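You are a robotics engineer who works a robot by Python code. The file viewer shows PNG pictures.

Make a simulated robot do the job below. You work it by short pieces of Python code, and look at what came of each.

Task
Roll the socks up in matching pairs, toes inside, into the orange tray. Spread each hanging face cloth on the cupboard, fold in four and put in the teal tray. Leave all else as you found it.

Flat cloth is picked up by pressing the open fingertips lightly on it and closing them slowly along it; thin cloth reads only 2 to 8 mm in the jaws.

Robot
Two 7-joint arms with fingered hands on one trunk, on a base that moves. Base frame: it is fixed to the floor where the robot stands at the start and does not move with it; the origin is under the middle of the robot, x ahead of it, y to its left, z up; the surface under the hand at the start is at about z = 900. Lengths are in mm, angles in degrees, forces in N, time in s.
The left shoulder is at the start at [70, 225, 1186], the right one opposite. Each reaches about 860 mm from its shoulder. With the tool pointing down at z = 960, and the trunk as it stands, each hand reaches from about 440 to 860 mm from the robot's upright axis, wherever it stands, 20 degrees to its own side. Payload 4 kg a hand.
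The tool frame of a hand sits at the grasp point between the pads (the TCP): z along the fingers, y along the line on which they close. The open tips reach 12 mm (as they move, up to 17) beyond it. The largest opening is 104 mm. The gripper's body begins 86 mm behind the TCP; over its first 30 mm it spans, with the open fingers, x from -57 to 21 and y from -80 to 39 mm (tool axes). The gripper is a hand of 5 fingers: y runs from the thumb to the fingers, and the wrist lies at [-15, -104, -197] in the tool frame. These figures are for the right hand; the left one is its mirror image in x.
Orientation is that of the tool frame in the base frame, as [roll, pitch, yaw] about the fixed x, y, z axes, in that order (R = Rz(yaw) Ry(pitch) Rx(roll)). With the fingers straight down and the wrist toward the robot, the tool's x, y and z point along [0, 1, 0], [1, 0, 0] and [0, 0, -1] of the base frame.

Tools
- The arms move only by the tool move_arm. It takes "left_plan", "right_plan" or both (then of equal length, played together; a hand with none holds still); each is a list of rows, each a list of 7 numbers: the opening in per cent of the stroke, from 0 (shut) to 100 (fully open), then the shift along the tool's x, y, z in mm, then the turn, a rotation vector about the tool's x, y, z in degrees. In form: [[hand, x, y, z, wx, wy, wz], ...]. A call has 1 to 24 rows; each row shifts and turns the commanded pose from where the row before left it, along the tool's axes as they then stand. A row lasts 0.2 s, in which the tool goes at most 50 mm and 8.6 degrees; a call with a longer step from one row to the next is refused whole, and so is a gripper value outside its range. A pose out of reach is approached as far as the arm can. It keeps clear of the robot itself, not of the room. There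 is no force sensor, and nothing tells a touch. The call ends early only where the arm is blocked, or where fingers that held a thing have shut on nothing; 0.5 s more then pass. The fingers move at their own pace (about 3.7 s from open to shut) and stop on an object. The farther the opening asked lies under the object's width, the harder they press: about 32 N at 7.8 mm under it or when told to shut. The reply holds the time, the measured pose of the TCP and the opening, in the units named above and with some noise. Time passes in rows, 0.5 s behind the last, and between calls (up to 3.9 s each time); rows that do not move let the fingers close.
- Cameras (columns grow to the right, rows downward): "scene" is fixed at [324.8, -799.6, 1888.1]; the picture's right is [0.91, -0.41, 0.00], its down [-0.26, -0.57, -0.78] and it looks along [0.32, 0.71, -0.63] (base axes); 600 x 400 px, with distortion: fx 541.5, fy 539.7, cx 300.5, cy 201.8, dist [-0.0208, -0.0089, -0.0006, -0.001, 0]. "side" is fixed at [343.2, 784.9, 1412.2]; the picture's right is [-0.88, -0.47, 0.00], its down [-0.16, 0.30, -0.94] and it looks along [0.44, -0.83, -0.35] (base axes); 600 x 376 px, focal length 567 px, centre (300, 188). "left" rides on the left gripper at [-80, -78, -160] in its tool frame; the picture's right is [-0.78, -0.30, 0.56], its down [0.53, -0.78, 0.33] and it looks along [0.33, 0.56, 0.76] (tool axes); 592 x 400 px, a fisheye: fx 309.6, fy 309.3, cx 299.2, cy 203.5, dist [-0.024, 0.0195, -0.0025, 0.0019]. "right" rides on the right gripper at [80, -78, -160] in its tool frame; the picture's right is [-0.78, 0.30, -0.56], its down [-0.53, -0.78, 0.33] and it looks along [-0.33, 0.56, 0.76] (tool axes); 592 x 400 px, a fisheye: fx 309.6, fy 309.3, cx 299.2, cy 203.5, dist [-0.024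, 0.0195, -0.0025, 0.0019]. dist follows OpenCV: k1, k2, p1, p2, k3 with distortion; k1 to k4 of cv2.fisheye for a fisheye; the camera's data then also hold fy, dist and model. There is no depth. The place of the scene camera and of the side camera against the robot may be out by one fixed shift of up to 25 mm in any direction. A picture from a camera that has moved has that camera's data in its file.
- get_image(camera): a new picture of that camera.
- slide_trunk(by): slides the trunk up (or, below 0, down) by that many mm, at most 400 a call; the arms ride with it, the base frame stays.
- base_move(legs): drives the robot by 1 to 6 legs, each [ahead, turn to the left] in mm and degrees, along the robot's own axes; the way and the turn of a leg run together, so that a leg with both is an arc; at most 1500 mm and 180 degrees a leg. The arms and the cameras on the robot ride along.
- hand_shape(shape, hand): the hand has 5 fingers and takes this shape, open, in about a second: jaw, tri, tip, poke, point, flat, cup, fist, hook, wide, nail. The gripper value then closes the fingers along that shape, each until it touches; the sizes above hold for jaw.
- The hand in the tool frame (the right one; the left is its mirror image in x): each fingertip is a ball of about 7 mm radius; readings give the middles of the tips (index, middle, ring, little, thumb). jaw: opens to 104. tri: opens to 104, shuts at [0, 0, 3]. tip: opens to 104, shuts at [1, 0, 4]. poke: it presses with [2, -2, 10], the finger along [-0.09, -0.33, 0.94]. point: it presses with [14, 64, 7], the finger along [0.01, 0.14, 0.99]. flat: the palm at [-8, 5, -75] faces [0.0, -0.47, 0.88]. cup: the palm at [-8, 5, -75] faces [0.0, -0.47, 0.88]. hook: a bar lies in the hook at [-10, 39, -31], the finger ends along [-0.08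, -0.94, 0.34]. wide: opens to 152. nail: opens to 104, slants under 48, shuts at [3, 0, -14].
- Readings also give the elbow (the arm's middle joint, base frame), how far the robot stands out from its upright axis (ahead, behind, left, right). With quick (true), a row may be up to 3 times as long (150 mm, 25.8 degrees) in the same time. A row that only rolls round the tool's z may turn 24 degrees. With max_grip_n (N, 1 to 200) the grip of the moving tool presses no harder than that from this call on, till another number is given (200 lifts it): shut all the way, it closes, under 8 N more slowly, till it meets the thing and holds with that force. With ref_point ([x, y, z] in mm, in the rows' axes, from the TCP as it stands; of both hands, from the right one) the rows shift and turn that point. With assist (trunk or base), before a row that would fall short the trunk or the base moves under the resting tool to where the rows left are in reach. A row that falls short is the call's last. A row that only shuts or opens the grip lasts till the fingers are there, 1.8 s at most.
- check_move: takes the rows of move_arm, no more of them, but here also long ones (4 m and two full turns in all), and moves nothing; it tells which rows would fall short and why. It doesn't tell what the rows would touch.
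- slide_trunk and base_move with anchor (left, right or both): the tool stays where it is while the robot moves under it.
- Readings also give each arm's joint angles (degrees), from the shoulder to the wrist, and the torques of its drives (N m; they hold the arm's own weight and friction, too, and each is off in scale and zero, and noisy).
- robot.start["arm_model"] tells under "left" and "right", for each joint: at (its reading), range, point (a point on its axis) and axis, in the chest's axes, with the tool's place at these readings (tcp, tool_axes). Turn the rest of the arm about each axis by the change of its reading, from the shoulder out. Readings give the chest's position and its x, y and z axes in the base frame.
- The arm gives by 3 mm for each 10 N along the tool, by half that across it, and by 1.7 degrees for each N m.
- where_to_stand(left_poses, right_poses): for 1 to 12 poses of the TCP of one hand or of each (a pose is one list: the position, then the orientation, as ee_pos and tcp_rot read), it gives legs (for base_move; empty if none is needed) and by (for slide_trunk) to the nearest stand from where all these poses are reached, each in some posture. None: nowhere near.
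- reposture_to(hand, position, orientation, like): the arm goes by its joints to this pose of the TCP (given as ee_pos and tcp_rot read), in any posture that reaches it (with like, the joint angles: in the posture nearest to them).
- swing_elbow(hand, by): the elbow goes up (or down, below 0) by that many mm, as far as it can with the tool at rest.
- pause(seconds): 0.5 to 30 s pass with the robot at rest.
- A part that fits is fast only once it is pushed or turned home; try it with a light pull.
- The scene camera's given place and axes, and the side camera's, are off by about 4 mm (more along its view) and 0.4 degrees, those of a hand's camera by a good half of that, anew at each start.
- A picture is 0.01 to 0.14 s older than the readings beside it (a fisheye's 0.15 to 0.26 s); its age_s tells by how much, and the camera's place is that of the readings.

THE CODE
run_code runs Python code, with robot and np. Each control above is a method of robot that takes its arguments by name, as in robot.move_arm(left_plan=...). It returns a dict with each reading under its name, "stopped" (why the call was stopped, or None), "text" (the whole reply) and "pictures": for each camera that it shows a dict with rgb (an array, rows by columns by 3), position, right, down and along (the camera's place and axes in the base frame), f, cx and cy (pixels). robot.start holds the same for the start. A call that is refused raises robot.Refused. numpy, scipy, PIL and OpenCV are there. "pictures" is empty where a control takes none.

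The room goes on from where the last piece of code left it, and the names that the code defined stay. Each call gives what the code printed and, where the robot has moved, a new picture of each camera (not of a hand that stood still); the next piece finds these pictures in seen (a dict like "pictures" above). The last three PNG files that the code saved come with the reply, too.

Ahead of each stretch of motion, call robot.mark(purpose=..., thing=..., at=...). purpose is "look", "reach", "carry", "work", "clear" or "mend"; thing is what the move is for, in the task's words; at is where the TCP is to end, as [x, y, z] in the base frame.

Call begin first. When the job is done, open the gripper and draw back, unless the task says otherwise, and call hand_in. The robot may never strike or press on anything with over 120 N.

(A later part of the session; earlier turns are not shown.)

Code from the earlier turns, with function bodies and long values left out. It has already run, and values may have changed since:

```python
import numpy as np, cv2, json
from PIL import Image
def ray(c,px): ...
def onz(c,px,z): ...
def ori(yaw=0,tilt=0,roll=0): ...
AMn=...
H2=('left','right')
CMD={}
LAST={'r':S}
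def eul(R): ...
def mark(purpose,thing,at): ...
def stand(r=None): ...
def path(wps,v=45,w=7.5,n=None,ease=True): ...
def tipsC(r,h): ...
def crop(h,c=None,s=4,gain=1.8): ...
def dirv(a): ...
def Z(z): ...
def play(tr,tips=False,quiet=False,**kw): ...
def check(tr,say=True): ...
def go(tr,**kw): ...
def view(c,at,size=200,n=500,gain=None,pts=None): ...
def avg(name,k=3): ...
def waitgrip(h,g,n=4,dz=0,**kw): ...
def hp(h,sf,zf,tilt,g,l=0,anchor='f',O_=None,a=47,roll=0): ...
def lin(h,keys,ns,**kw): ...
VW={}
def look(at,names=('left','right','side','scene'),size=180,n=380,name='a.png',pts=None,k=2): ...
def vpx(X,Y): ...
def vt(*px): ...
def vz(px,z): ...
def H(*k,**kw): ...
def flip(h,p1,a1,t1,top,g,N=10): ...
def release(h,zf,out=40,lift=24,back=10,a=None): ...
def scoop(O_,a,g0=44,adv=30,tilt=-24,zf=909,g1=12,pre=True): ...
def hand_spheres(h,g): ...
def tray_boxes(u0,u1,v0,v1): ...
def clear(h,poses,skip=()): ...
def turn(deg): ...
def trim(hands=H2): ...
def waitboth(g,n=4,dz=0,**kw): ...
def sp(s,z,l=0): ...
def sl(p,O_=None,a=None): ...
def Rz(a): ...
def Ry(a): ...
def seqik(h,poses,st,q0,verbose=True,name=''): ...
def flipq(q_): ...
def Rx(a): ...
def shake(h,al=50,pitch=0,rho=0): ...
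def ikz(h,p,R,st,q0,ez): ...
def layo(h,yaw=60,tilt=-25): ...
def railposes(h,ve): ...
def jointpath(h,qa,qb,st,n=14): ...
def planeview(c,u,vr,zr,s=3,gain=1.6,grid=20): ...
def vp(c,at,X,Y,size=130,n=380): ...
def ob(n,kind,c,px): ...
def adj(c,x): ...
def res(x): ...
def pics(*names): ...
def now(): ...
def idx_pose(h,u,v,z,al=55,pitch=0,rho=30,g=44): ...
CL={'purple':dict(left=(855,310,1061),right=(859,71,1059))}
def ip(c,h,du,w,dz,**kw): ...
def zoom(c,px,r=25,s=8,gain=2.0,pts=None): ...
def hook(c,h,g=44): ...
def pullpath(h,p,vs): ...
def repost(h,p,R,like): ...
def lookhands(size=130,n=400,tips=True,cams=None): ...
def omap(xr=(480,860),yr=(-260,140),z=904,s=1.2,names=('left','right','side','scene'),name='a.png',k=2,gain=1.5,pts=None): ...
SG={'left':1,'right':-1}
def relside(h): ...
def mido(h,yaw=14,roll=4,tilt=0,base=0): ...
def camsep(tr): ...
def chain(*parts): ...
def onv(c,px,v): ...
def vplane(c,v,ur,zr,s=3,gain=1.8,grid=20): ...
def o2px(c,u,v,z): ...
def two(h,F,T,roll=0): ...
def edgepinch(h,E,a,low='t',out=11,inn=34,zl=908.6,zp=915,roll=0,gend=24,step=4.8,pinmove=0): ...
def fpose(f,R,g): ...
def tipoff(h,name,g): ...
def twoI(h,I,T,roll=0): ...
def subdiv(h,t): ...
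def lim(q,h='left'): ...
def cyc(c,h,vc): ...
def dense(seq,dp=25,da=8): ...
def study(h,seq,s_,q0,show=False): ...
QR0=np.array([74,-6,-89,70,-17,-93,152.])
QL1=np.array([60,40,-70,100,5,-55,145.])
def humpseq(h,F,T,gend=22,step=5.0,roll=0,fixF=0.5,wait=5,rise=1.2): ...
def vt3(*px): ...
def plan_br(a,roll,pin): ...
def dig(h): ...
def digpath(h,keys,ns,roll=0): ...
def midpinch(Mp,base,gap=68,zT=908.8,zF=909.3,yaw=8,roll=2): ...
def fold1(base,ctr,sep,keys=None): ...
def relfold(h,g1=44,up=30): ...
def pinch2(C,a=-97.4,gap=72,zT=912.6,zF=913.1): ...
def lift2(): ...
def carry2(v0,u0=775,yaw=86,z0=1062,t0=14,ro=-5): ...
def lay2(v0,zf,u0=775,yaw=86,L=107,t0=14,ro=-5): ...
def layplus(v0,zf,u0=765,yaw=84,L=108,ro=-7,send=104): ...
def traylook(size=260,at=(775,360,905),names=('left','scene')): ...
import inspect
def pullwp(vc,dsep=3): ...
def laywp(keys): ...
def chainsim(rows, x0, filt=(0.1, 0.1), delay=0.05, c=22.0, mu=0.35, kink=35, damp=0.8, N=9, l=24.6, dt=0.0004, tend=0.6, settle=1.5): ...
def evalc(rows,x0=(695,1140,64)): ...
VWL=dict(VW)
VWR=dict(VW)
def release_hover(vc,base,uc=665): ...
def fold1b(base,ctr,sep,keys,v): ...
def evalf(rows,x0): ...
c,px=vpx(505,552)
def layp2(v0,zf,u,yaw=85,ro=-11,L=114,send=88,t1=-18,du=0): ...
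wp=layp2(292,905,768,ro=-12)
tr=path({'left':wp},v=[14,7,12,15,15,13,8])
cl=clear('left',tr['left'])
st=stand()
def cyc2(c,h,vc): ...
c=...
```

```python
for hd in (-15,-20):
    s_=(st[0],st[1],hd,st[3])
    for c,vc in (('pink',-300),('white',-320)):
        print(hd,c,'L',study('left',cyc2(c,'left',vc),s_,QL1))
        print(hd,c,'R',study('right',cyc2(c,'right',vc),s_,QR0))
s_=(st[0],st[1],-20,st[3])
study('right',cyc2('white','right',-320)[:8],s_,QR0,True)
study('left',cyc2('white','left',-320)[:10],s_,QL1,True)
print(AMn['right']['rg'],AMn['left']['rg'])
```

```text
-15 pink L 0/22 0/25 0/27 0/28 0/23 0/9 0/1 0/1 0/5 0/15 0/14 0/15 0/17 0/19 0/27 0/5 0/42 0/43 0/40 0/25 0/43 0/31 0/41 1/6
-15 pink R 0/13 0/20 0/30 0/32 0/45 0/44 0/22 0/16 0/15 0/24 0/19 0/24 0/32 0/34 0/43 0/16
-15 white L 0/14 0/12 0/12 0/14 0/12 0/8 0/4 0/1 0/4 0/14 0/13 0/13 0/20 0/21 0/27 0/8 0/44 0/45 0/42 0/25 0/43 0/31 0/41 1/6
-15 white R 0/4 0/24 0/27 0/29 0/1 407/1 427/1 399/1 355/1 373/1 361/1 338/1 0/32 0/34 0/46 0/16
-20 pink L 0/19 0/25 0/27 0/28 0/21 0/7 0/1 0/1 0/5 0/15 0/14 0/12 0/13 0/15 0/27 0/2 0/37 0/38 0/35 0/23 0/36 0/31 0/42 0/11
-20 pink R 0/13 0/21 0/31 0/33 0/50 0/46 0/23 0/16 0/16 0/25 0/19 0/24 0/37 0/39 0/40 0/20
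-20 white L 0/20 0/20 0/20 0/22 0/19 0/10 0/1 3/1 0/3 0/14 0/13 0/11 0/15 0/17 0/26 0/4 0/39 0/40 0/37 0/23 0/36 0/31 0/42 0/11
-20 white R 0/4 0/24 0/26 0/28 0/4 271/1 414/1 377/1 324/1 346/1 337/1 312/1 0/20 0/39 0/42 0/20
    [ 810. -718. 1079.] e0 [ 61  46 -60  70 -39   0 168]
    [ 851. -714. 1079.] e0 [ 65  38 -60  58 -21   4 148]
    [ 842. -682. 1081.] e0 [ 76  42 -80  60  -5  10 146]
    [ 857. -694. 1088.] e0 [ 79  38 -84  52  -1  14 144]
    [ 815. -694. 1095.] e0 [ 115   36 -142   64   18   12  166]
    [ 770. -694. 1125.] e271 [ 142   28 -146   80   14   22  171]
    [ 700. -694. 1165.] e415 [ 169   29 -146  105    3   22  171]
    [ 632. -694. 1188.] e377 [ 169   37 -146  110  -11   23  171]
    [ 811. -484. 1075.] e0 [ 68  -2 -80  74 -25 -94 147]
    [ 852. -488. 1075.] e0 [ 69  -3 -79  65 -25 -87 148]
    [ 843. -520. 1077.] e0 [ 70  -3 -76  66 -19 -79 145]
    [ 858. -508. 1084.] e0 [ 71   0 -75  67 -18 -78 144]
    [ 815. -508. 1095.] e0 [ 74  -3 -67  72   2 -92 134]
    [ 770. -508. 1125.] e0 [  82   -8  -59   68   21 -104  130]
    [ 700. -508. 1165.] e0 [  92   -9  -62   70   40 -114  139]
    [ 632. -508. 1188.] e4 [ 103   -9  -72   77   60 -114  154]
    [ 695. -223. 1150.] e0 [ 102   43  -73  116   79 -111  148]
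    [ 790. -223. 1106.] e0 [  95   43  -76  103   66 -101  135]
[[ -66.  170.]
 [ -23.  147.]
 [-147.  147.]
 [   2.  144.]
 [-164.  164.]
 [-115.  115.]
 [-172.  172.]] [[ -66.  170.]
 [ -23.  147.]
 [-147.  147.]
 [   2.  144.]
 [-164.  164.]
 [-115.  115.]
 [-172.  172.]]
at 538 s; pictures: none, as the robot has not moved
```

```python
def layu(u0,zf,v,yaw=4,ro=-3,L=114,send=88,t1=-12,zend=36):
    zc=zf+L;k=send/88
    keys=[(-4,zc+12,0),(0,zc+1,-1),(20,zc-6,-3),(45,zc-22,-6),(66,zc-44,-9),(81,zf+zend+12,t1+1),(88,zf+zend,t1)]
    return [(np.array([u0+s*k,v,z]),ori(yaw,t,ro),2) for s,z,t in keys]
for hd in (-2,-8,-15,-20):
    s_=(st[0],st[1],hd,st[3])
    seq=[((655,-300,1040),ori(-88)),((690,80,1068),ori(-45)),((715,400,1068),ori(-5))]+[(a[0],a[1]) for a in layu(727,883,485)]
    print(hd,study('left',seq,s_,np.array([74,48,-70,101,107,-74,-46.]),hd==-15))
print(clear('left',layu(727,883,485)),clear('left',[(a[0],a[1],30) for a in layu(727,883,485)[-1:]]))
src_=inspect.getsource(seqik).replace('def seqik(h,poses,st,q0,verbose=True,name=\'\'):','def seqikE(h,poses,st,q0,verbose=True,name=\'\',ez=-50):').replace('(-50-pts[3][2])','(ez-pts[3][2])')
exec(src_)
for hd,ez in ((-15,-180),(-20,-180),(-20,-250)):
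    d,idx=dense(cyc2('white','right',-320)[:11]);o_=seqikE('right',d,(st[0],st[1],hd,st[3]),np.array([50,30,-40,70,-40,-40,150.]),False,ez=ez)
    print(hd,ez)
    for i in idx: print('   ',np.round(d[i][0]),'e%.0f'%o_[i][1],o_[i][0].round().astype(int),o_[i][2].round())
```

```text
-2 0/39 0/37 0/41 0/42 0/39 0/27 22/8 28/8 109/8 123/8
-8 0/47 0/33 0/47 0/45 0/43 0/33 2/6 43/7 63/7 75/7
    [ 655 -300 1040] e0 [ 83  36 -73 104  92 -68  -6]
    [ 690.   80. 1068.] e0 [ 67  96 -55 114 104 -65 -11]
    [ 715.  400. 1068.] e0 [ 93 102 -77  74  97 -70 -20]
    [ 723.  485. 1009.] e0 [ 96  96 -91  49 107 -63 -31]
    [727. 485. 998.] e0 [ 96  94 -93  47 108 -62 -32]
    [747. 485. 991.] e0 [ 95  88 -94  38 110 -63 -35]
    [772. 485. 975.] e0 [ 90  74 -94  15 117 -68 -44]
    [793. 485. 953.] e26 [ 84  63 -98   4 128 -69 -51]
    [808. 485. 931.] e30 [ 80  62 -93   4 125 -69 -51]
    [815. 485. 919.] e33 [ 78  62 -92   4 126 -68 -51]
-15 0/40 0/29 0/44 0/47 0/45 0/36 0/12 25/1 29/1 33/1
-20 0/35 0/27 0/38 0/44 0/44 0/36 0/14 18/2 34/2 36/2
{'teal': (-4.7, 6, 7), 'table': (22.4, 6, 5)} {'teal': (-8.1, 0, 12), 'table': (19.5, 0, 5)}
-15 -180
    [ 810. -718. 1079.] e0 [ 56  54 -54  75  -9  -1 139] [ 279. -728. 1080.]
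    [ 851. -714. 1079.] e0 [ 62  47 -58  65  -5   1 134] [ 321. -711. 1084.]
    [ 842. -682. 1081.] e0 [ 75  51 -80  66   3   7 139] [ 320. -725. 1132.]
    [ 857. -694. 1088.] e0 [ 78  48 -84  59   4  11 140] [ 337. -717. 1142.]
    [ 815. -694. 1095.] e0 [ 120   44 -146   70   17   10  164] [ 331. -704. 1294.]
    [ 770. -694. 1125.] e385 [ 159   39 -146   98    8   15  171] [ 228. -653. 1428.]
    [ 700. -694. 1165.] e426 [ 169   38 -146  110   -9   19  171] [ 189. -639. 1446.]
    [ 632. -694. 1188.] e402 [ 169   46 -146  116  -26   20  171] [ 175. -670. 1417.]
    [ 695. -417. 1150.] e357 [ 169  -11 -146  118   46   34  171] [ 268. -384. 1500.]
    [ 790. -417. 1106.] e374 [ 159  -14 -146  104   51   26  171] [ 321. -378. 1478.]
    [ 686. -417. 1023.] e363 [ 159  -17 -146  117   48   32  171] [ 323. -360. 1473.]
-20 -180
    [ 810. -718. 1079.] e0 [ 62  46 -60  70 -10   0 139] [ 280. -720. 1082.]
    [ 851. -714. 1079.] e0 [ 66  39 -63  58  -6   4 134] [ 322. -699. 1087.]
    [ 842. -682. 1081.] e0 [ 77  42 -82  60   1   9 141] [ 321. -713. 1133.]
    [ 857. -694. 1088.] e0 [ 80  38 -85  52   2  14 142] [ 340. -703. 1142.]
    [ 815. -694. 1095.] e0 [ 115   36 -141   64   15   12  167] [ 330. -694. 1287.]
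    [ 770. -694. 1125.] e252 [ 141   28 -146   78   10   21  171] [ 293. -638. 1406.]
    [ 700. -694. 1165.] e406 [ 168   29 -146  104    0   21  171] [ 174. -602. 1470.]
    [ 632. -694. 1188.] e376 [ 169   36 -146  109  -16   22  171] [ 154. -632. 1451.]
    [ 695. -417. 1150.] e329 [ 169  -17 -146  111   50   35  171] [ 262. -356. 1490.]
    [ 790. -417. 1106.] e347 [ 156  -19 -146   96   50   27  171] [ 327. -372. 1462.]
    [ 686. -417. 1023.] e340 [ 157  -22 -146  109   49   33  171] [ 326. -355. 1458.]
-20 -250
    [ 810. -718. 1079.] e0 [ 62  46 -60  70  -9   0 138] [ 280. -720. 1082.]
    [ 851. -714. 1079.] e0 [ 66  39 -63  58  -6   4 134] [ 322. -699. 1087.]
    [ 842. -682. 1081.] e0 [ 77  42 -82  60   0   9 142] [ 321. -713. 1132.]
    [ 857. -694. 1088.] e0 [ 80  38 -84  52   0  14 143] [ 340. -702. 1140.]
    [ 815. -694. 1095.] e0 [ 114   37 -140   64   13   12  169] [ 329. -695. 1286.]
    [ 770. -694. 1125.] e242 [ 140   28 -146   77    8   21  171] [ 296. -640. 1402.]
    [ 700. -694. 1165.] e400 [ 167   29 -146  103   -2   21  171] [ 178. -604. 1469.]
    [ 632. -694. 1188.] e377 [ 169   36 -146  109  -19   21  171] [ 154. -632. 1451.]
    [ 695. -417. 1150.] e333 [ 169  -18 -146  111   50   36  171] [ 263. -355. 1489.]
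    [ 790. -417. 1106.] e348 [ 156  -19 -146   96   50   27  171] [ 327. -372. 1462.]
    [ 686. -417. 1023.] e341 [ 157  -22 -146  110   49   34  171] [ 326. -354. 1458.]
at 538 s; pictures: none, as the robot has not moved
```

```python
F0,T0=dig('left');print(F0.round(1),T0.round(1))
d=dirv(85)
keys=[(F0,T0),(F0+d*12+Z(1),T0+d*2),(F0+d*30+Z(7),T0+d*5+Z(1)),(F0+d*36+Z(22),T0+d*4+Z(14))]
t1={'left':digpath('left',keys,[3,3,2],roll=-12)}
print([(a[0].round().tolist(),eul(a[1]).round().tolist(),round(a[2])) for a in t1['left']])
tr=chain(lambda:t1,lambda:path({'left':[((738,365,1000),ori(78,2,-16),44),((665,255,1060),ori(58,8,-38),44)]},v=[22,34],w=8))
print(clear('left',tr['left']))
mark('clear','yellow face cloth',(665,255,1060));assert check(tr)
k=8+3
r=play({'left':tr['left'][:k]})
cs=traylook(at=(768,335,915))
trN={'left':tr['left'][k:]}
```

```text
[769.6 389.2 927.1] [767.5 368.4 935.4]
[([768.0, 382.0, 934.0], [84.0, -15.0, -12.0], 11), ([768.0, 384.0, 934.0], [84.0, -13.0, -12.0], 14), ([768.0, 387.0, 935.0], [84.0, -11.0, -12.0], 17), ([769.0, 390.0, 936.0], [85.0, -7.0, -12.0], 22), ([769.0, 393.0, 937.0], [85.0, -4.0, -12.0], 27), ([769.0, 397.0, 938.0], [85.0, -1.0, -12.0], 31), ([769.0, 398.0, 945.0], [85.0, 0.0, -12.0], 35), ([770.0, 399.0, 952.0], [85.0, 1.0, -12.0], 38)]
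{'teal': (24.4, 0, 17)}
18 rows: every row is in reach
t 540.9 stopped None
left [749.2 379.4 985.2] d [-0.5  0.6 -0.2] ypr [ 80.6   1.7 -14. ] dR 0.2 grip 40.7 q [72, 74, -70, 86, 45, -83, 100] elb [364.0, 332.0, 1160.0]
at 541 s; pictures: scene, left, side, a.png, b.png
```

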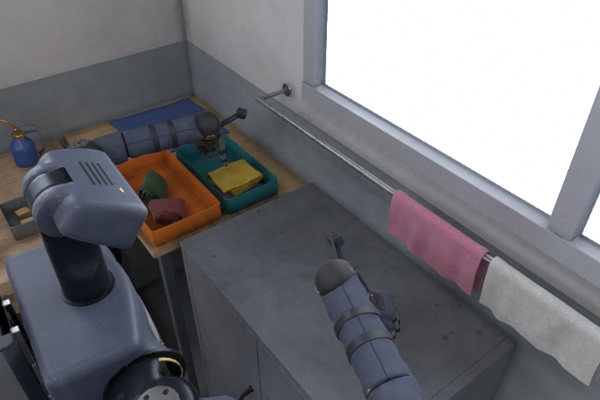

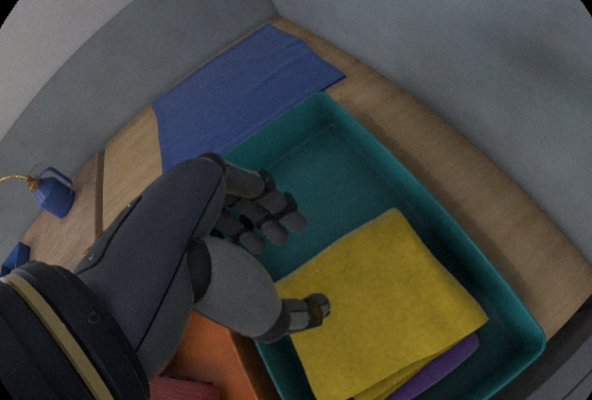

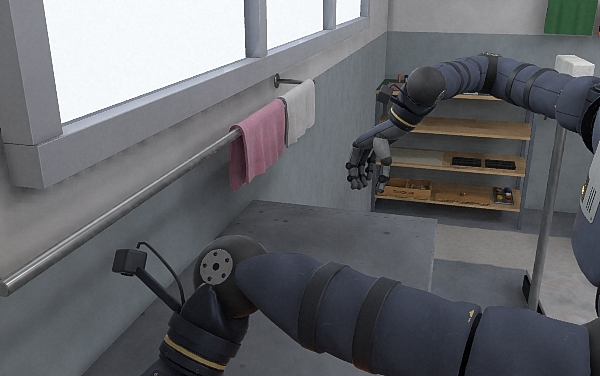

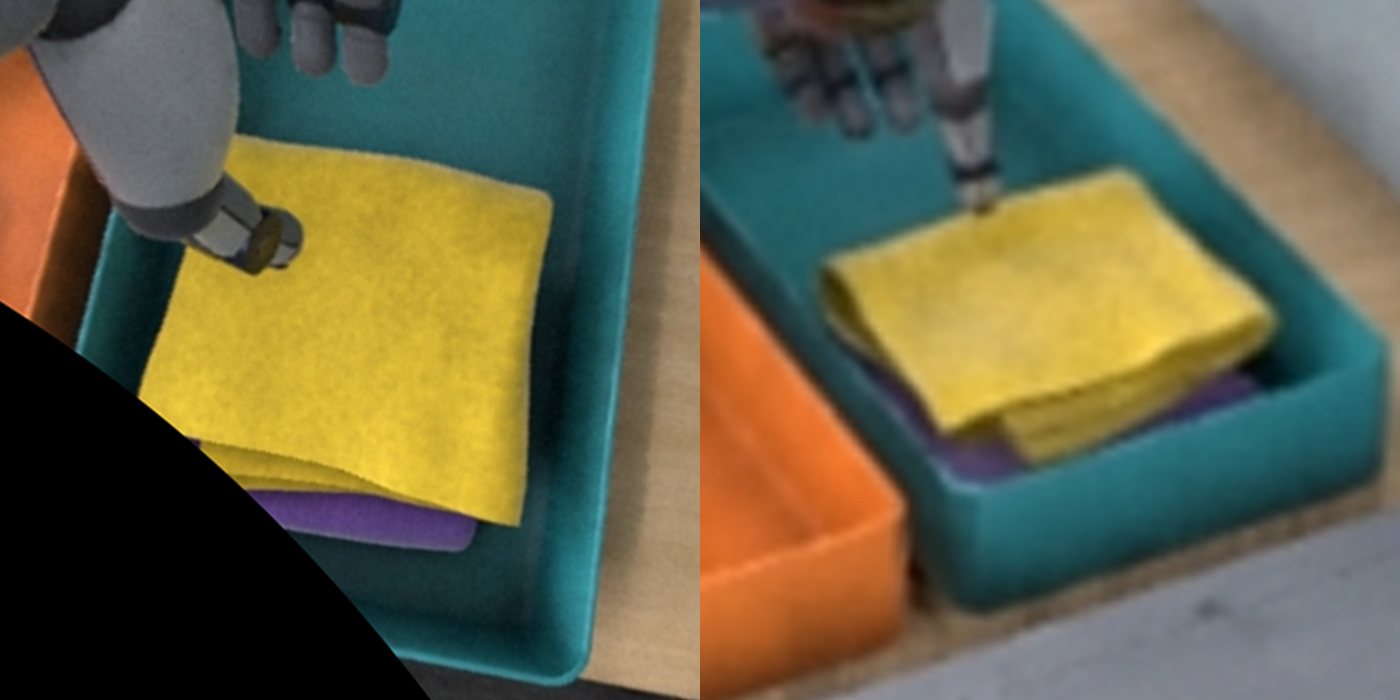

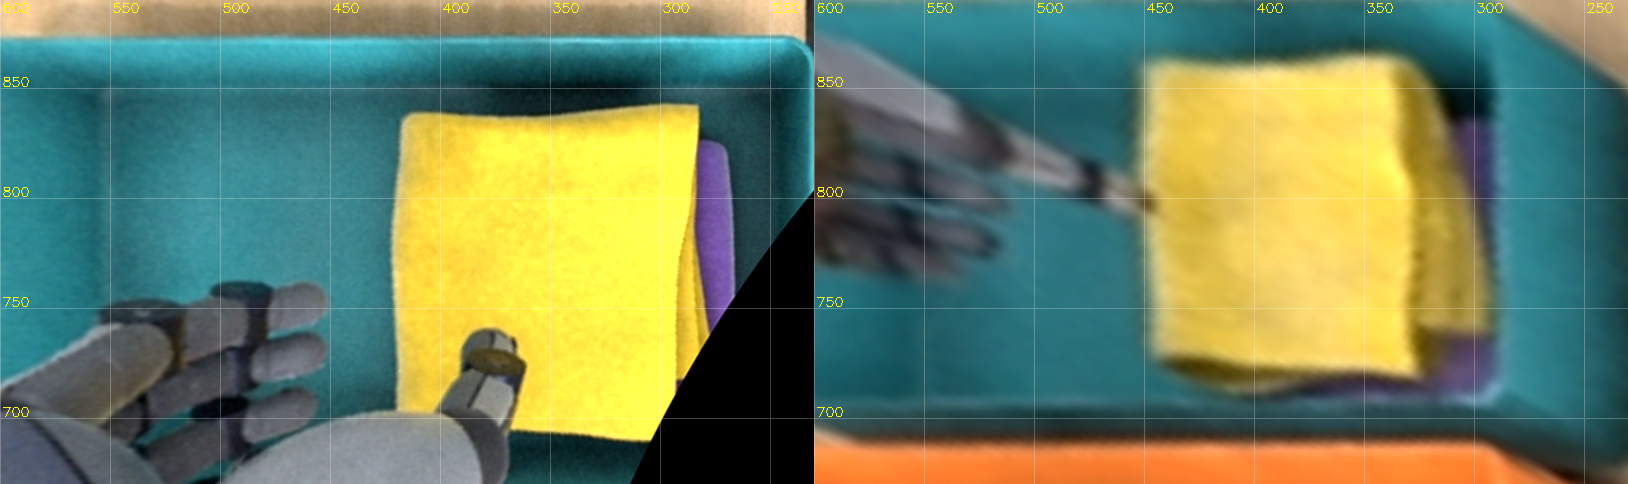

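```python
st=stand();o=np.array([st[0],st[1],0])
sweep={h:[(o+Rz(-a)@((trN['left'][-1] if h=='left' else CMD[h])[0]-o),Rz(-a)@(trN['left'][-1] if h=='left' else CMD[h])[1],44) for a in range(0,22,3)] for h in H2}
print({h:(clear(h,sweep[h]),sweep[h][-2][0].round()) for h in H2})
mark('reach','pink face cloth',(780,80,1060))
r=go(trN)
r=turn(-17.5)
```

```text
{'left': ({}, array([ 780.,   78., 1060.])), 'right': ({}, array([ 579., -508., 1030.]))}
t 542.9 stopped None
left [ 664.1  255.5 1059.5] d [-0.9  0.5 -0.5] ypr [ 57.9   8.  -37.8] dR 0.2 grip 40.7 q [73, 103, -75, 129, 40, -56, 116] elb [205.0, 352.0, 1210.0]
t 544.6 stopped None
left [ 776.1   86.1 1059.4] d [0. 0. 0.] ypr [ 40.6   7.9 -37.8] dR 0.0 grip 40.7 q [72, 103, -74, 129, 40, -56, 116] elb [366.0, 315.0, 1210.0]
right [ 583.7 -503.4 1029.9] d [0. 0. 0.] ypr [-45.3  -7.8  13.9] dR 0.0 grip 43.7 q [97, 49, -90, 124, 66, -86, 106] elb [291.0, -734.0, 1216.0]
[ 165.2 -198.   -19.7 1187.4]
at 545 s; pictures: scene, right, left, side
```

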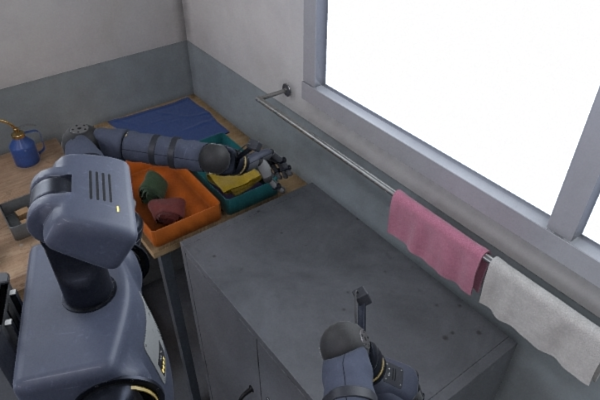

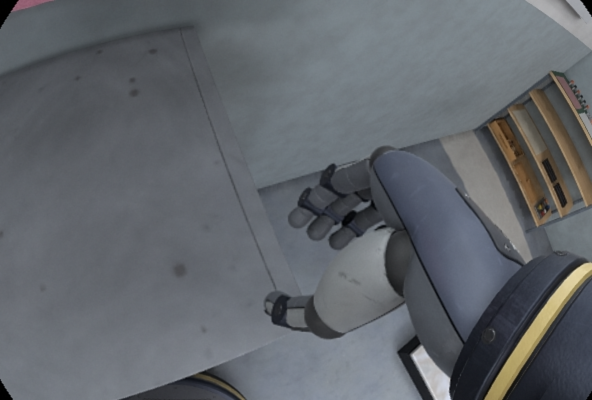

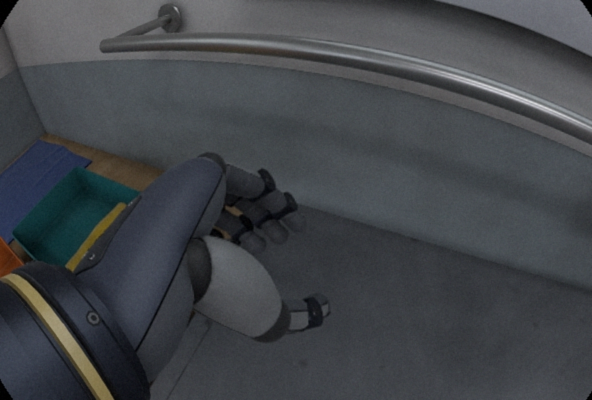

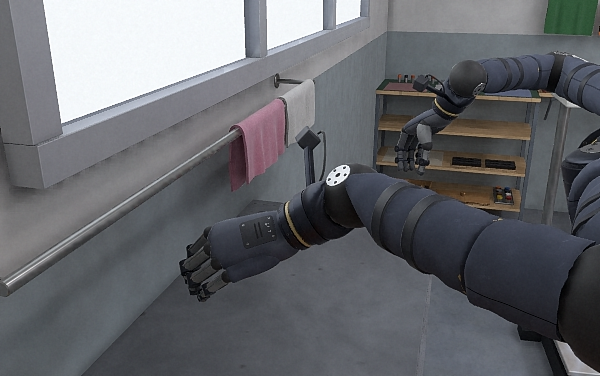

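```python
wpL=[((775,-50,1068),ori(44,13,-50),44),((778,-170,1076),shake('left',55,10,30),44),ip('pink','left',-32,-14,32)]
wpR=[((680,-495,1055),ori(-48,6,40),44),((765,-478,1074),shake('right',55,12,30),44),ip('pink','right',-32,-14,32)]
tr=path({'left':wpL,'right':wpR},v=[40,40,20],w=8)
print({h:clear(h,tr[h]) for h in H2},camsep(tr))
mark('reach','pink face cloth',(tr['left'][-1][0]+tr['right'][-1][0])/2)
r=go(tr)
def cornerlook(c):
    global VWL,VWR
    cs,row=look(CL[c]['left'],size=80,n=380,name=None,pts=[CL[c]['left']]);VWL=dict(VW)
    cs,row2=look(CL[c]['right'],size=80,n=380,name=None,pts=[CL[c]['right']]);VWR=dict(VW)
    Image.fromarray(np.vstack([row,row2])).save('a.png')
cornerlook('pink')
```

```text
{'left': {}, 'right': {}} (200, 11)
t 547.4 stopped None
left [ 802.7 -223.6 1078.5] d [ 0.3  0.2 -0.5] ypr [ 51.   24.  -71.5] dR 0.3 grip 40.7 q [65, 44, -82, 122, -21, -98, 149] elb [594.0, 118.0, 1084.0]
right [ 807.1 -454.6 1074.6] d [-0.2  0.6 -0.4] ypr [-51.   24.   71.3] dR 0.4 grip 43.7 q [66, 34, -78, 99, -19, -44, 149] elb [344.0, -681.0, 1077.0]
at 547 s; pictures: scene, right, left, side, a.png
```

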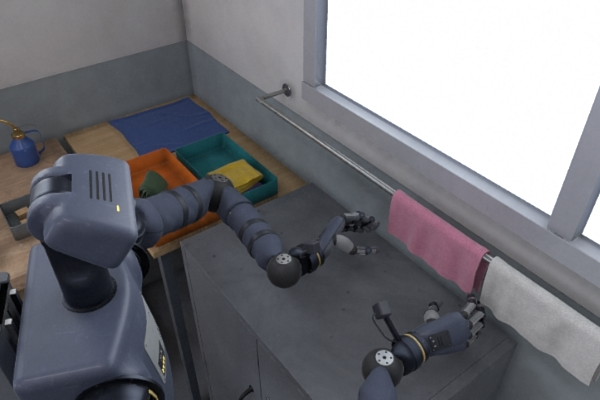

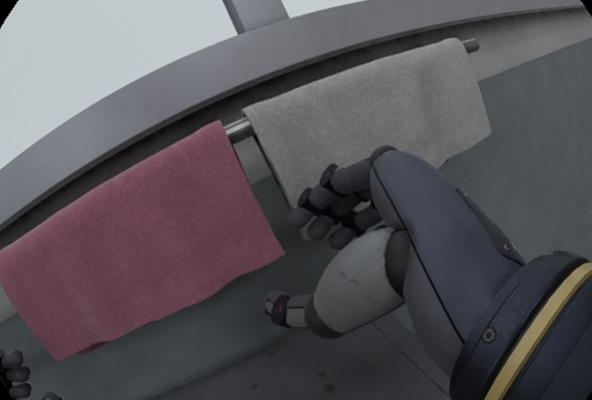

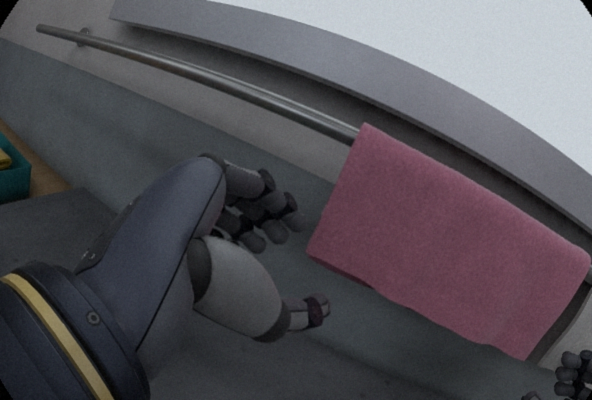

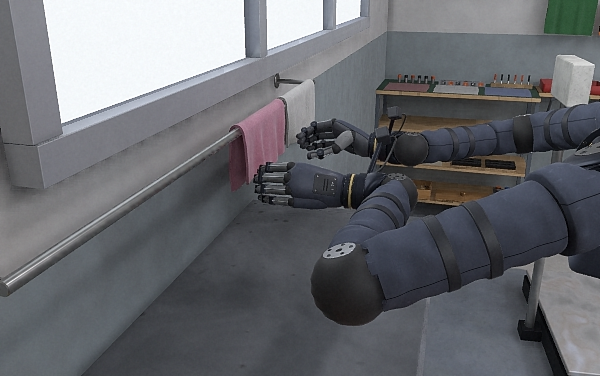

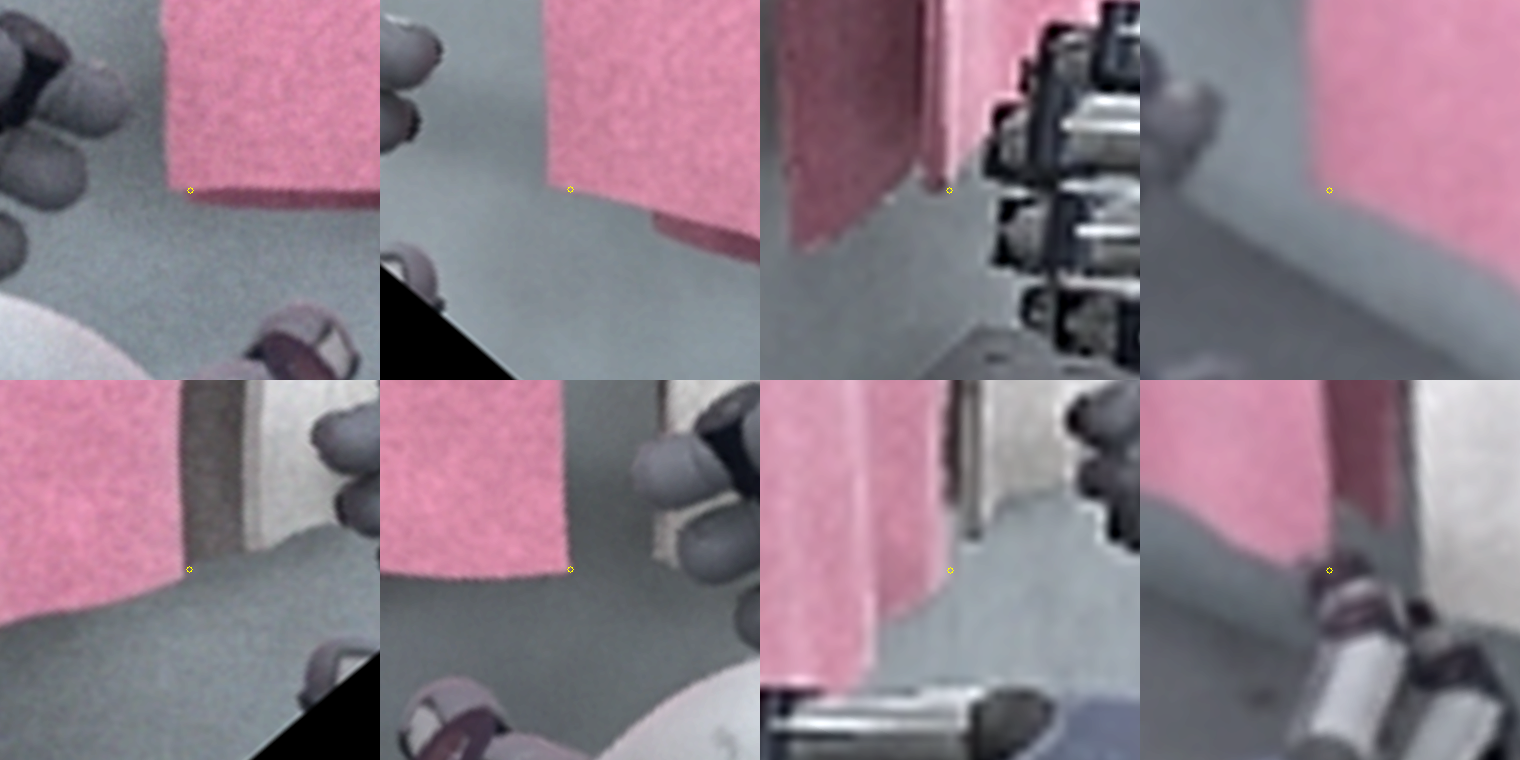

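```python
VW.update(VWL);print('L',vt3((167,189),(549,183)),vt3((167,189),(549,183),(938,190),(1310,183)))
print('L back',vt3((652,230),(795,250)))
VW.update(VWR);print('R',vt3((185,577),(569,572)),vt3((185,577),(569,572),(947,568)))
print('white L',vt3((248,550),(657,560),(975,540)))
```

```text
L (array([ 852.4, -217.3, 1063.8]), [0.0, 0.0]) (array([ 853.6, -217. , 1063.5]), [0.3, 0.6, 1.5, 1.0])
L back (array([ 886.9, -216.6, 1045.8]), [1.0, 1.0])
R (array([ 860.6, -456.9, 1057.4]), [0.3, 0.3]) (array([ 859.6, -456.6, 1058.3]), [1.0, 0.2, 1.0])
white L (array([ 859.4, -475.3, 1060. ]), [0.7, 0.5, 0.4])
at 547 s; pictures: none, as the robot has not moved
```

```python
CL['pink']={'left':(853.5,-217,1063),'right':(859,-456,1058)}
CL['white']['left']=(859.4,-475.3,1060)
trim()
tr=path({h:hook('pink',h) for h in H2},v=[16,9,9],w=4)
print({h:clear(h,tr[h]) for h in H2},camsep(tr))
mark('reach','pink face cloth',(tr['left'][-1][0]+tr['right'][-1][0])/2)
r=go(tr)
cs=lookhands(size=130)
```

```text
{'left': {}, 'right': {}} (183, 7)
t 549.5 stopped None
left [ 835.  -255.5 1080.2] d [-0.4 -0.  -0.7] ypr [ 40.7  20.8 -67.7] dR 0.2 grip 40.7 q [68, 45, -80, 116, -12, -82, 148] elb [598.0, 119.0, 1099.0]
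right [ 840.7 -418.2 1075.6] d [-0.2 -0.7 -0.3] ypr [-40.9  20.8  67.9] dR 0.2 grip 43.7 q [71, 29, -79, 89, -7, -32, 142] elb [374.0, -662.0, 1094.0]
at 550 s; pictures: scene, right, left, side, a.png
```

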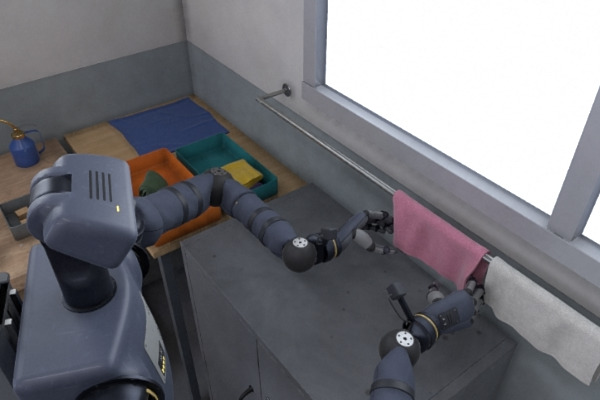

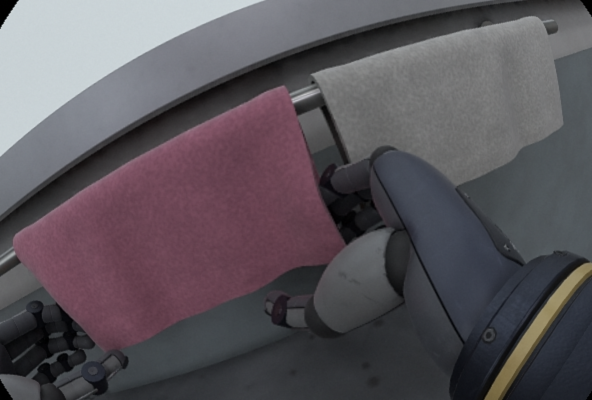

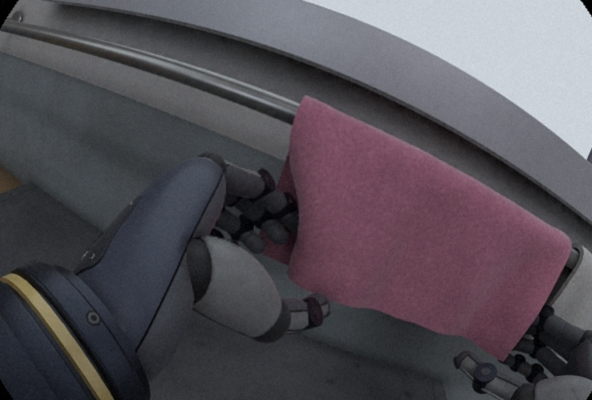

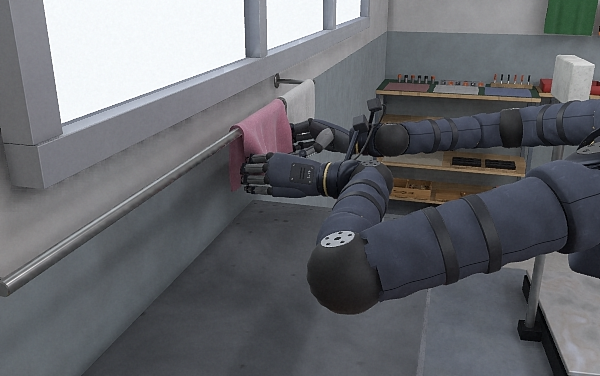

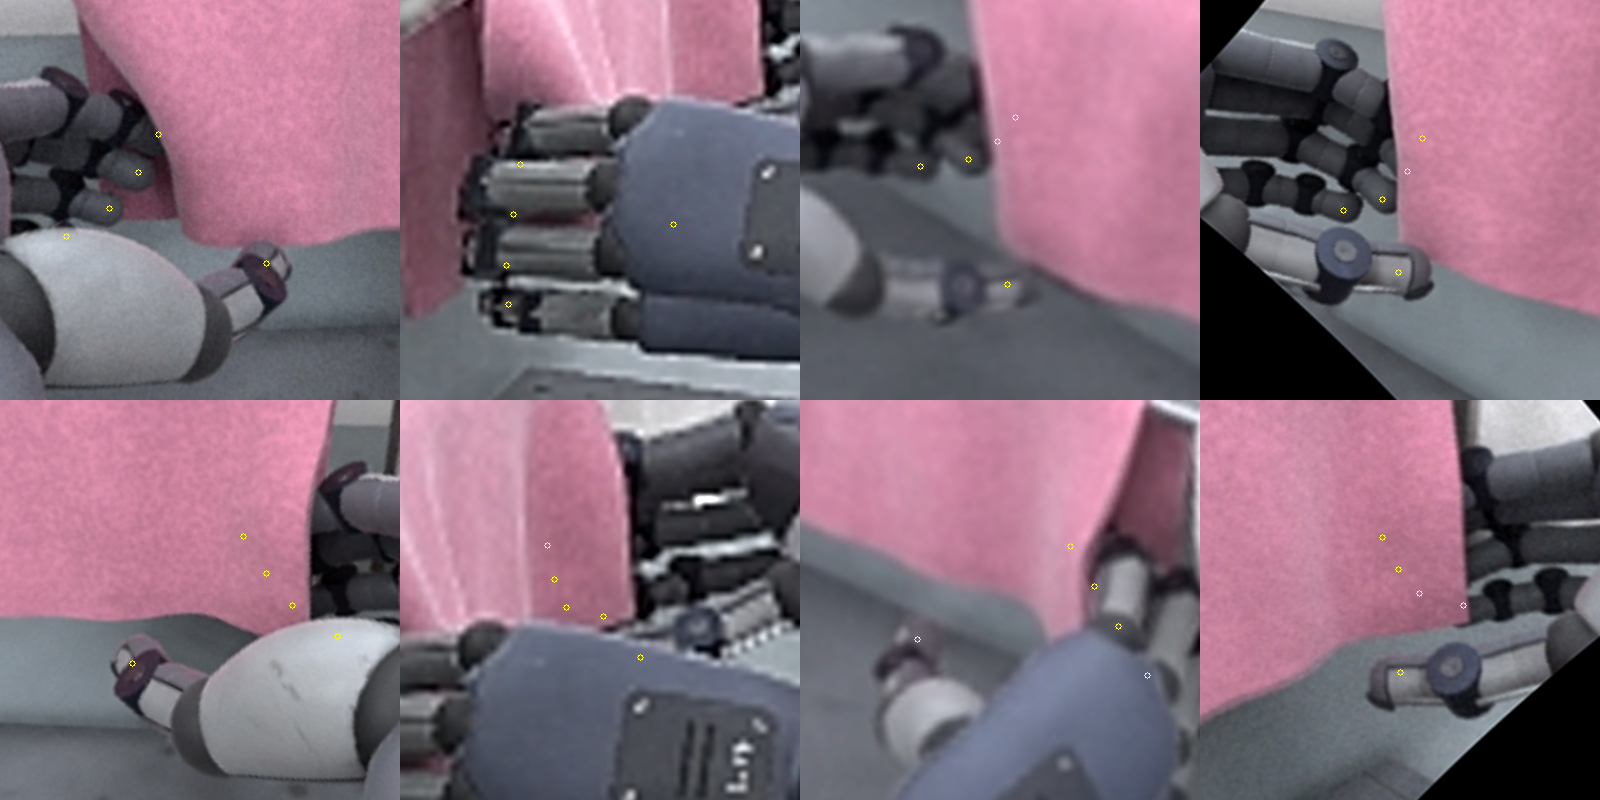

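```python
T=tipsC(LAST['r'],'left');print(T.round(1))
cs,row=look((856,-240,1095),size=110,n=480,k=5,pts=T)
```

```text
[[ 858.1 -242.6 1094.3]
 [ 857.7 -235.1 1080. ]
 [ 855.9 -223.8 1066.5]
 [ 849.1 -208.4 1059.5]
 [ 816.6 -274.9 1068.3]]
at 550 s; pictures: a.png
```

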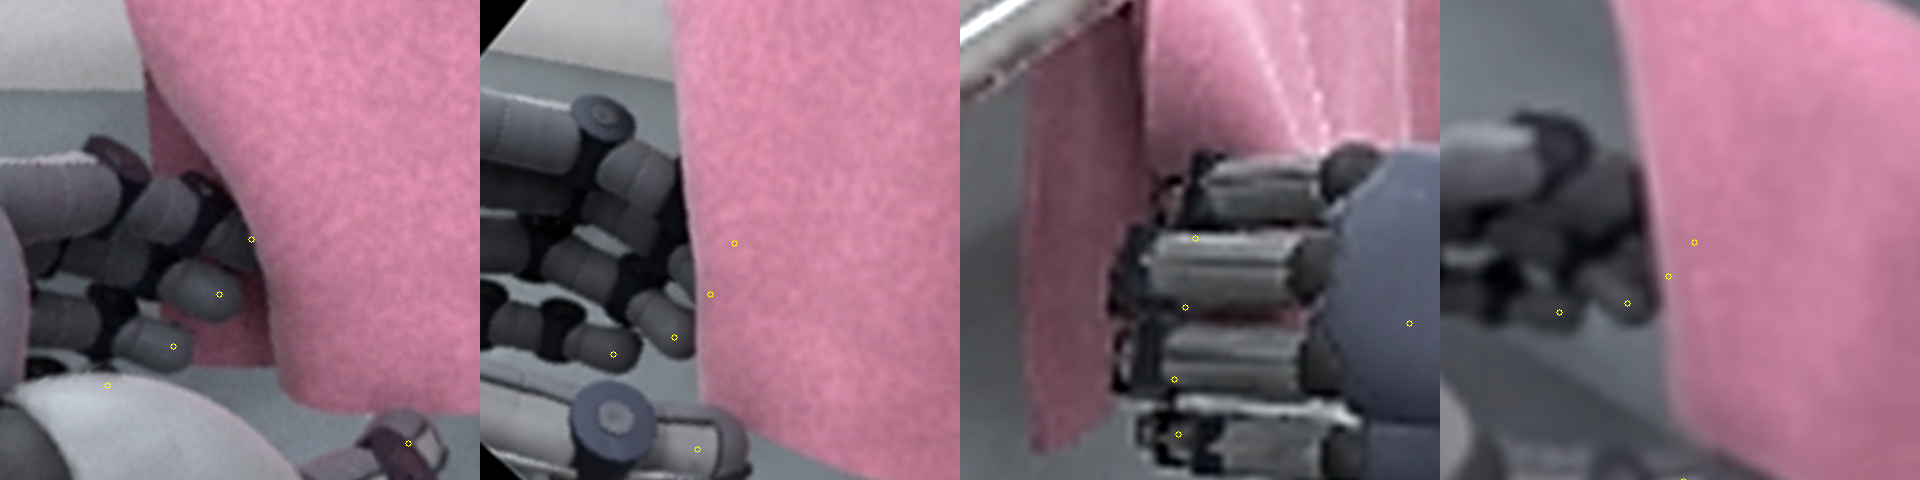

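```python
h='left'
wp=[ip('pink',h,9,2,32,al=49),ip('pink',h,19,-9,32,al=52),ip('pink',h,19,8,32,al=50),ip('pink',h,11,26,32,al=45)]
tr=path({h:wp},v=[12,9,8,8],w=4);print(clear(h,tr[h]))
mark('mend','pink face cloth',wp[-1][0])
r=go(tr)
T=tipsC(LAST['r'],'left');print(T.round(1))
cs,row=look((856,-240,1095),size=110,n=480,k=3,pts=T)
```

```text
{'rail': (28.4, 7, 2)}
t 552.8 stopped None
left [ 841.1 -254.7 1080.8] d [-0.3  0.7 -0.1] ypr [ 40.8  20.7 -67.8] dR 0.1 grip 40.7 q [68, 45, -80, 115, -12, -81, 148] elb [598.0, 119.0, 1097.0]
[[ 864.1 -241.8 1094.9]
 [ 863.7 -234.3 1080.6]
 [ 862.  -223.  1067. ]
 [ 855.1 -207.6 1060. ]
 [ 822.8 -274.2 1068.9]]
at 553 s; pictures: scene, left, side, a.png
```

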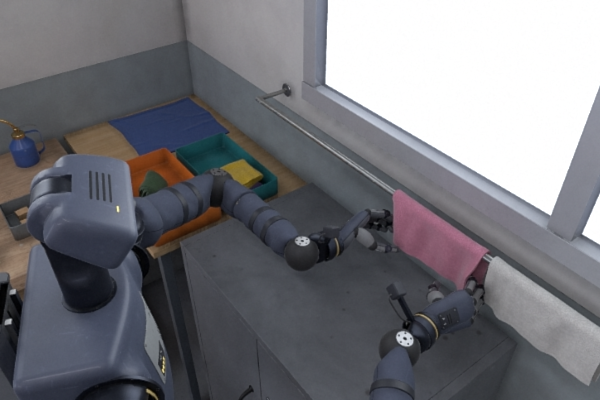

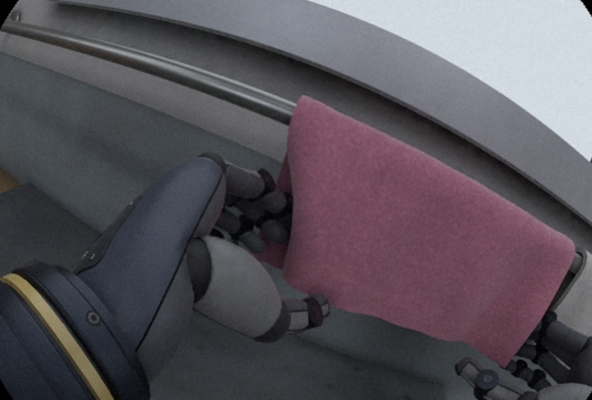

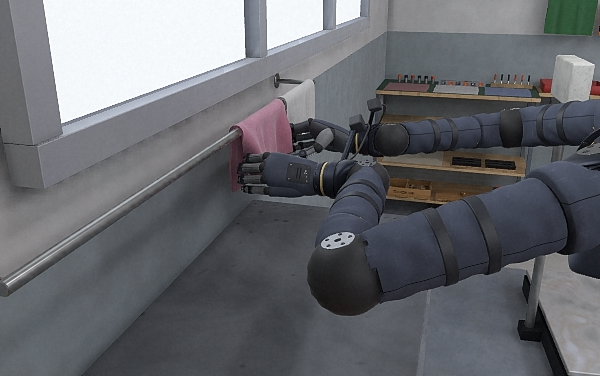

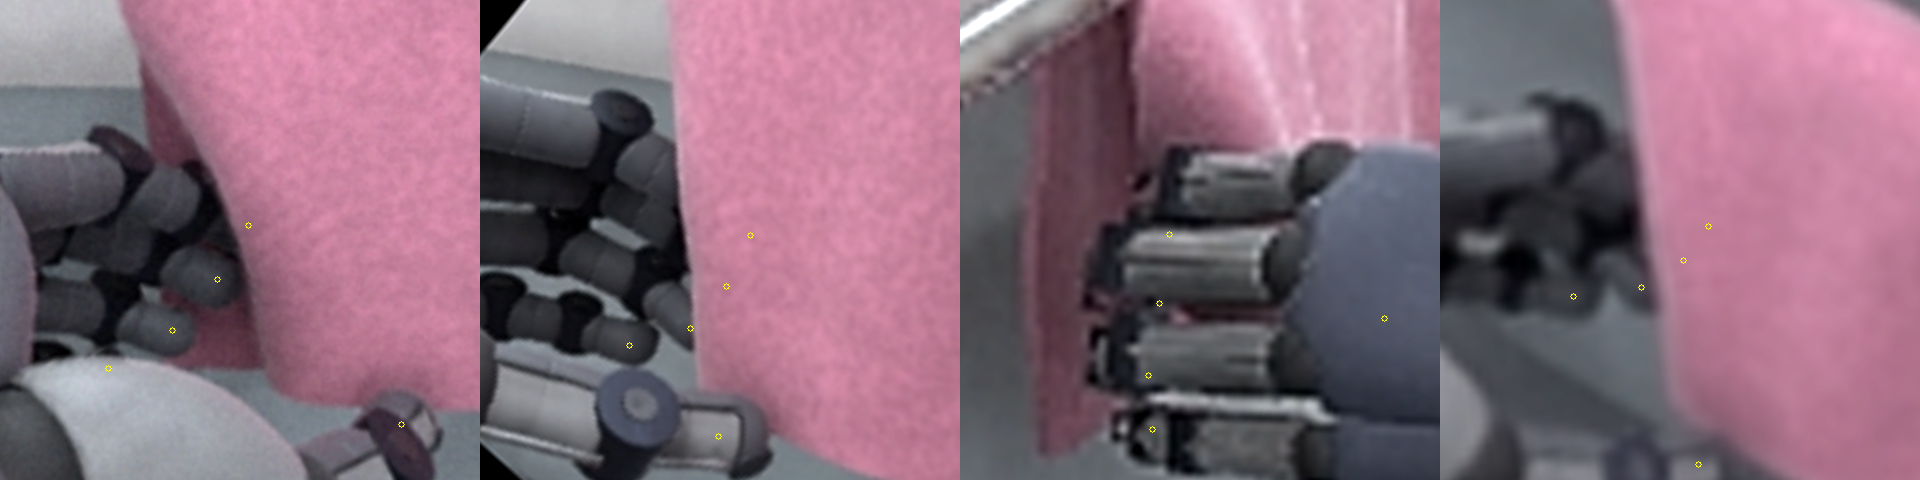

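```python
wp=[ip('pink',h,9,2,30,al=49),ip('pink',h,8,-16,26,al=52)]
tr=path({h:wp},v=[12,10],w=4)
mark('mend','pink face cloth',wp[-1][0])
r=go(tr)
T=tipsC(LAST['r'],'left');print(T.round(1))
cs,row=look((856,-225,1095),size=120,n=480,k=3,pts=T)
```

```text
t 554.2 stopped None
left [ 840.7 -215.7 1073.2] d [-0.   0.1 -0.3] ypr [ 47.6  23.1 -70.2] dR 0.4 grip 40.7 q [66, 48, -81, 117, -18, -86, 151] elb [589.0, 135.0, 1093.0]
[[ 861.4 -200.5 1088.6]
 [ 861.1 -193.1 1074.3]
 [ 858.9 -181.9 1060.6]
 [ 850.9 -167.3 1053.1]
 [ 825.2 -236.9 1060.3]]
at 556 s; pictures: scene, left, side, a.png
```

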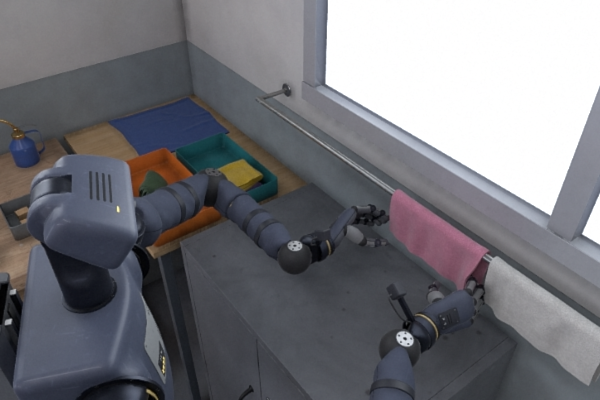

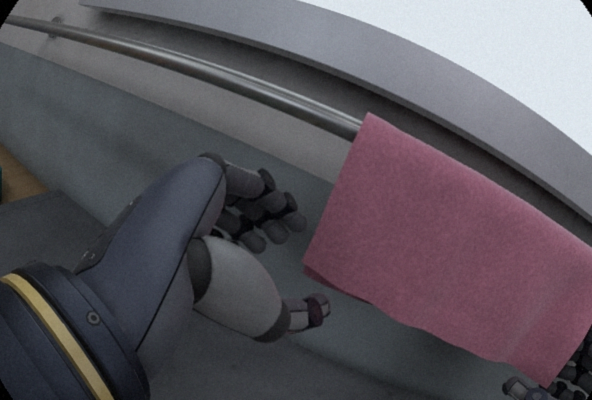

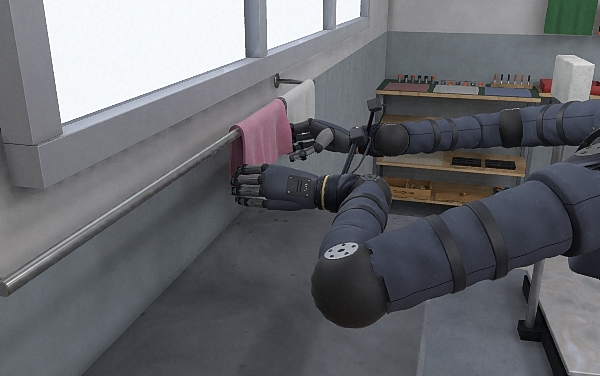

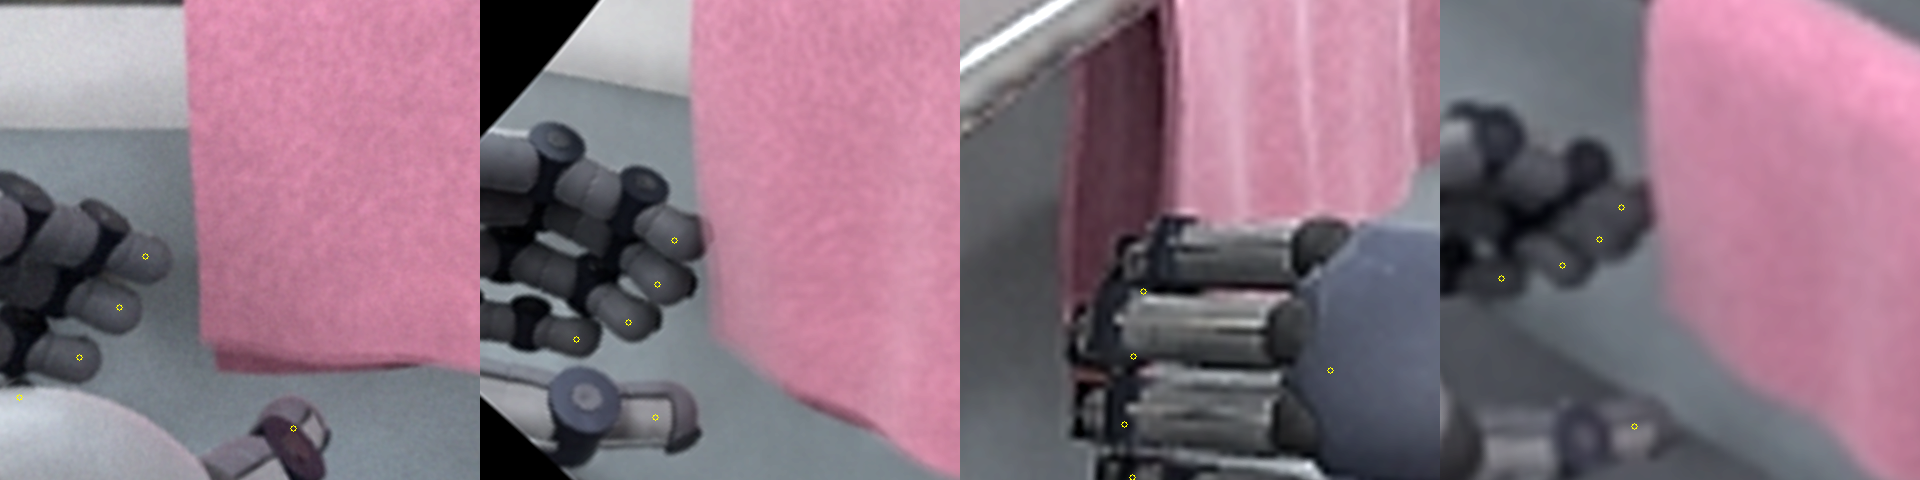

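```python
print('corner',vt3((203,343),(717,340)),vt3((203,343),(717,340),(1668,312)))
cl,cs_=VW['cs']['left'],VW['cs']['side']
for Y in (60,150,210):
    c,px=vpx(1168,Y);o,d=ray(c,px);print('front edge',Y,(o+d*(-217-o[1])/d[1]).round(1))
for X,Y in ((1075,80),(1066,200),(1064,300),(1068,440)):
    c,px=vpx(X,Y);o,d=ray(c,px);print('back edge',Y,(o+d*(-217-o[1])/d[1]).round(1))
Image.fromarray(vplane(avg('side',6),-217,(810,920),(1030,1190),6,1.8,10)).save('a.png')
```

```text
corner (array([ 863.6, -214.9, 1062.9]), [0.5, 0.5]) (array([ 862.4, -215.6, 1063. ]), [0.5, 1.1, 1.2])
front edge 60 [ 861.3 -217.  1143.2]
front edge 150 [ 861.3 -217.  1120.1]
front edge 210 [ 861.4 -217.  1104.6]
back edge 80 [ 886.1 -217.  1135.5]
back edge 200 [ 888.9 -217.  1103.9]
back edge 300 [ 889.7 -217.  1077.3]
back edge 440 [ 889.  -217.  1039.6]
at 556 s; pictures: a.png
```

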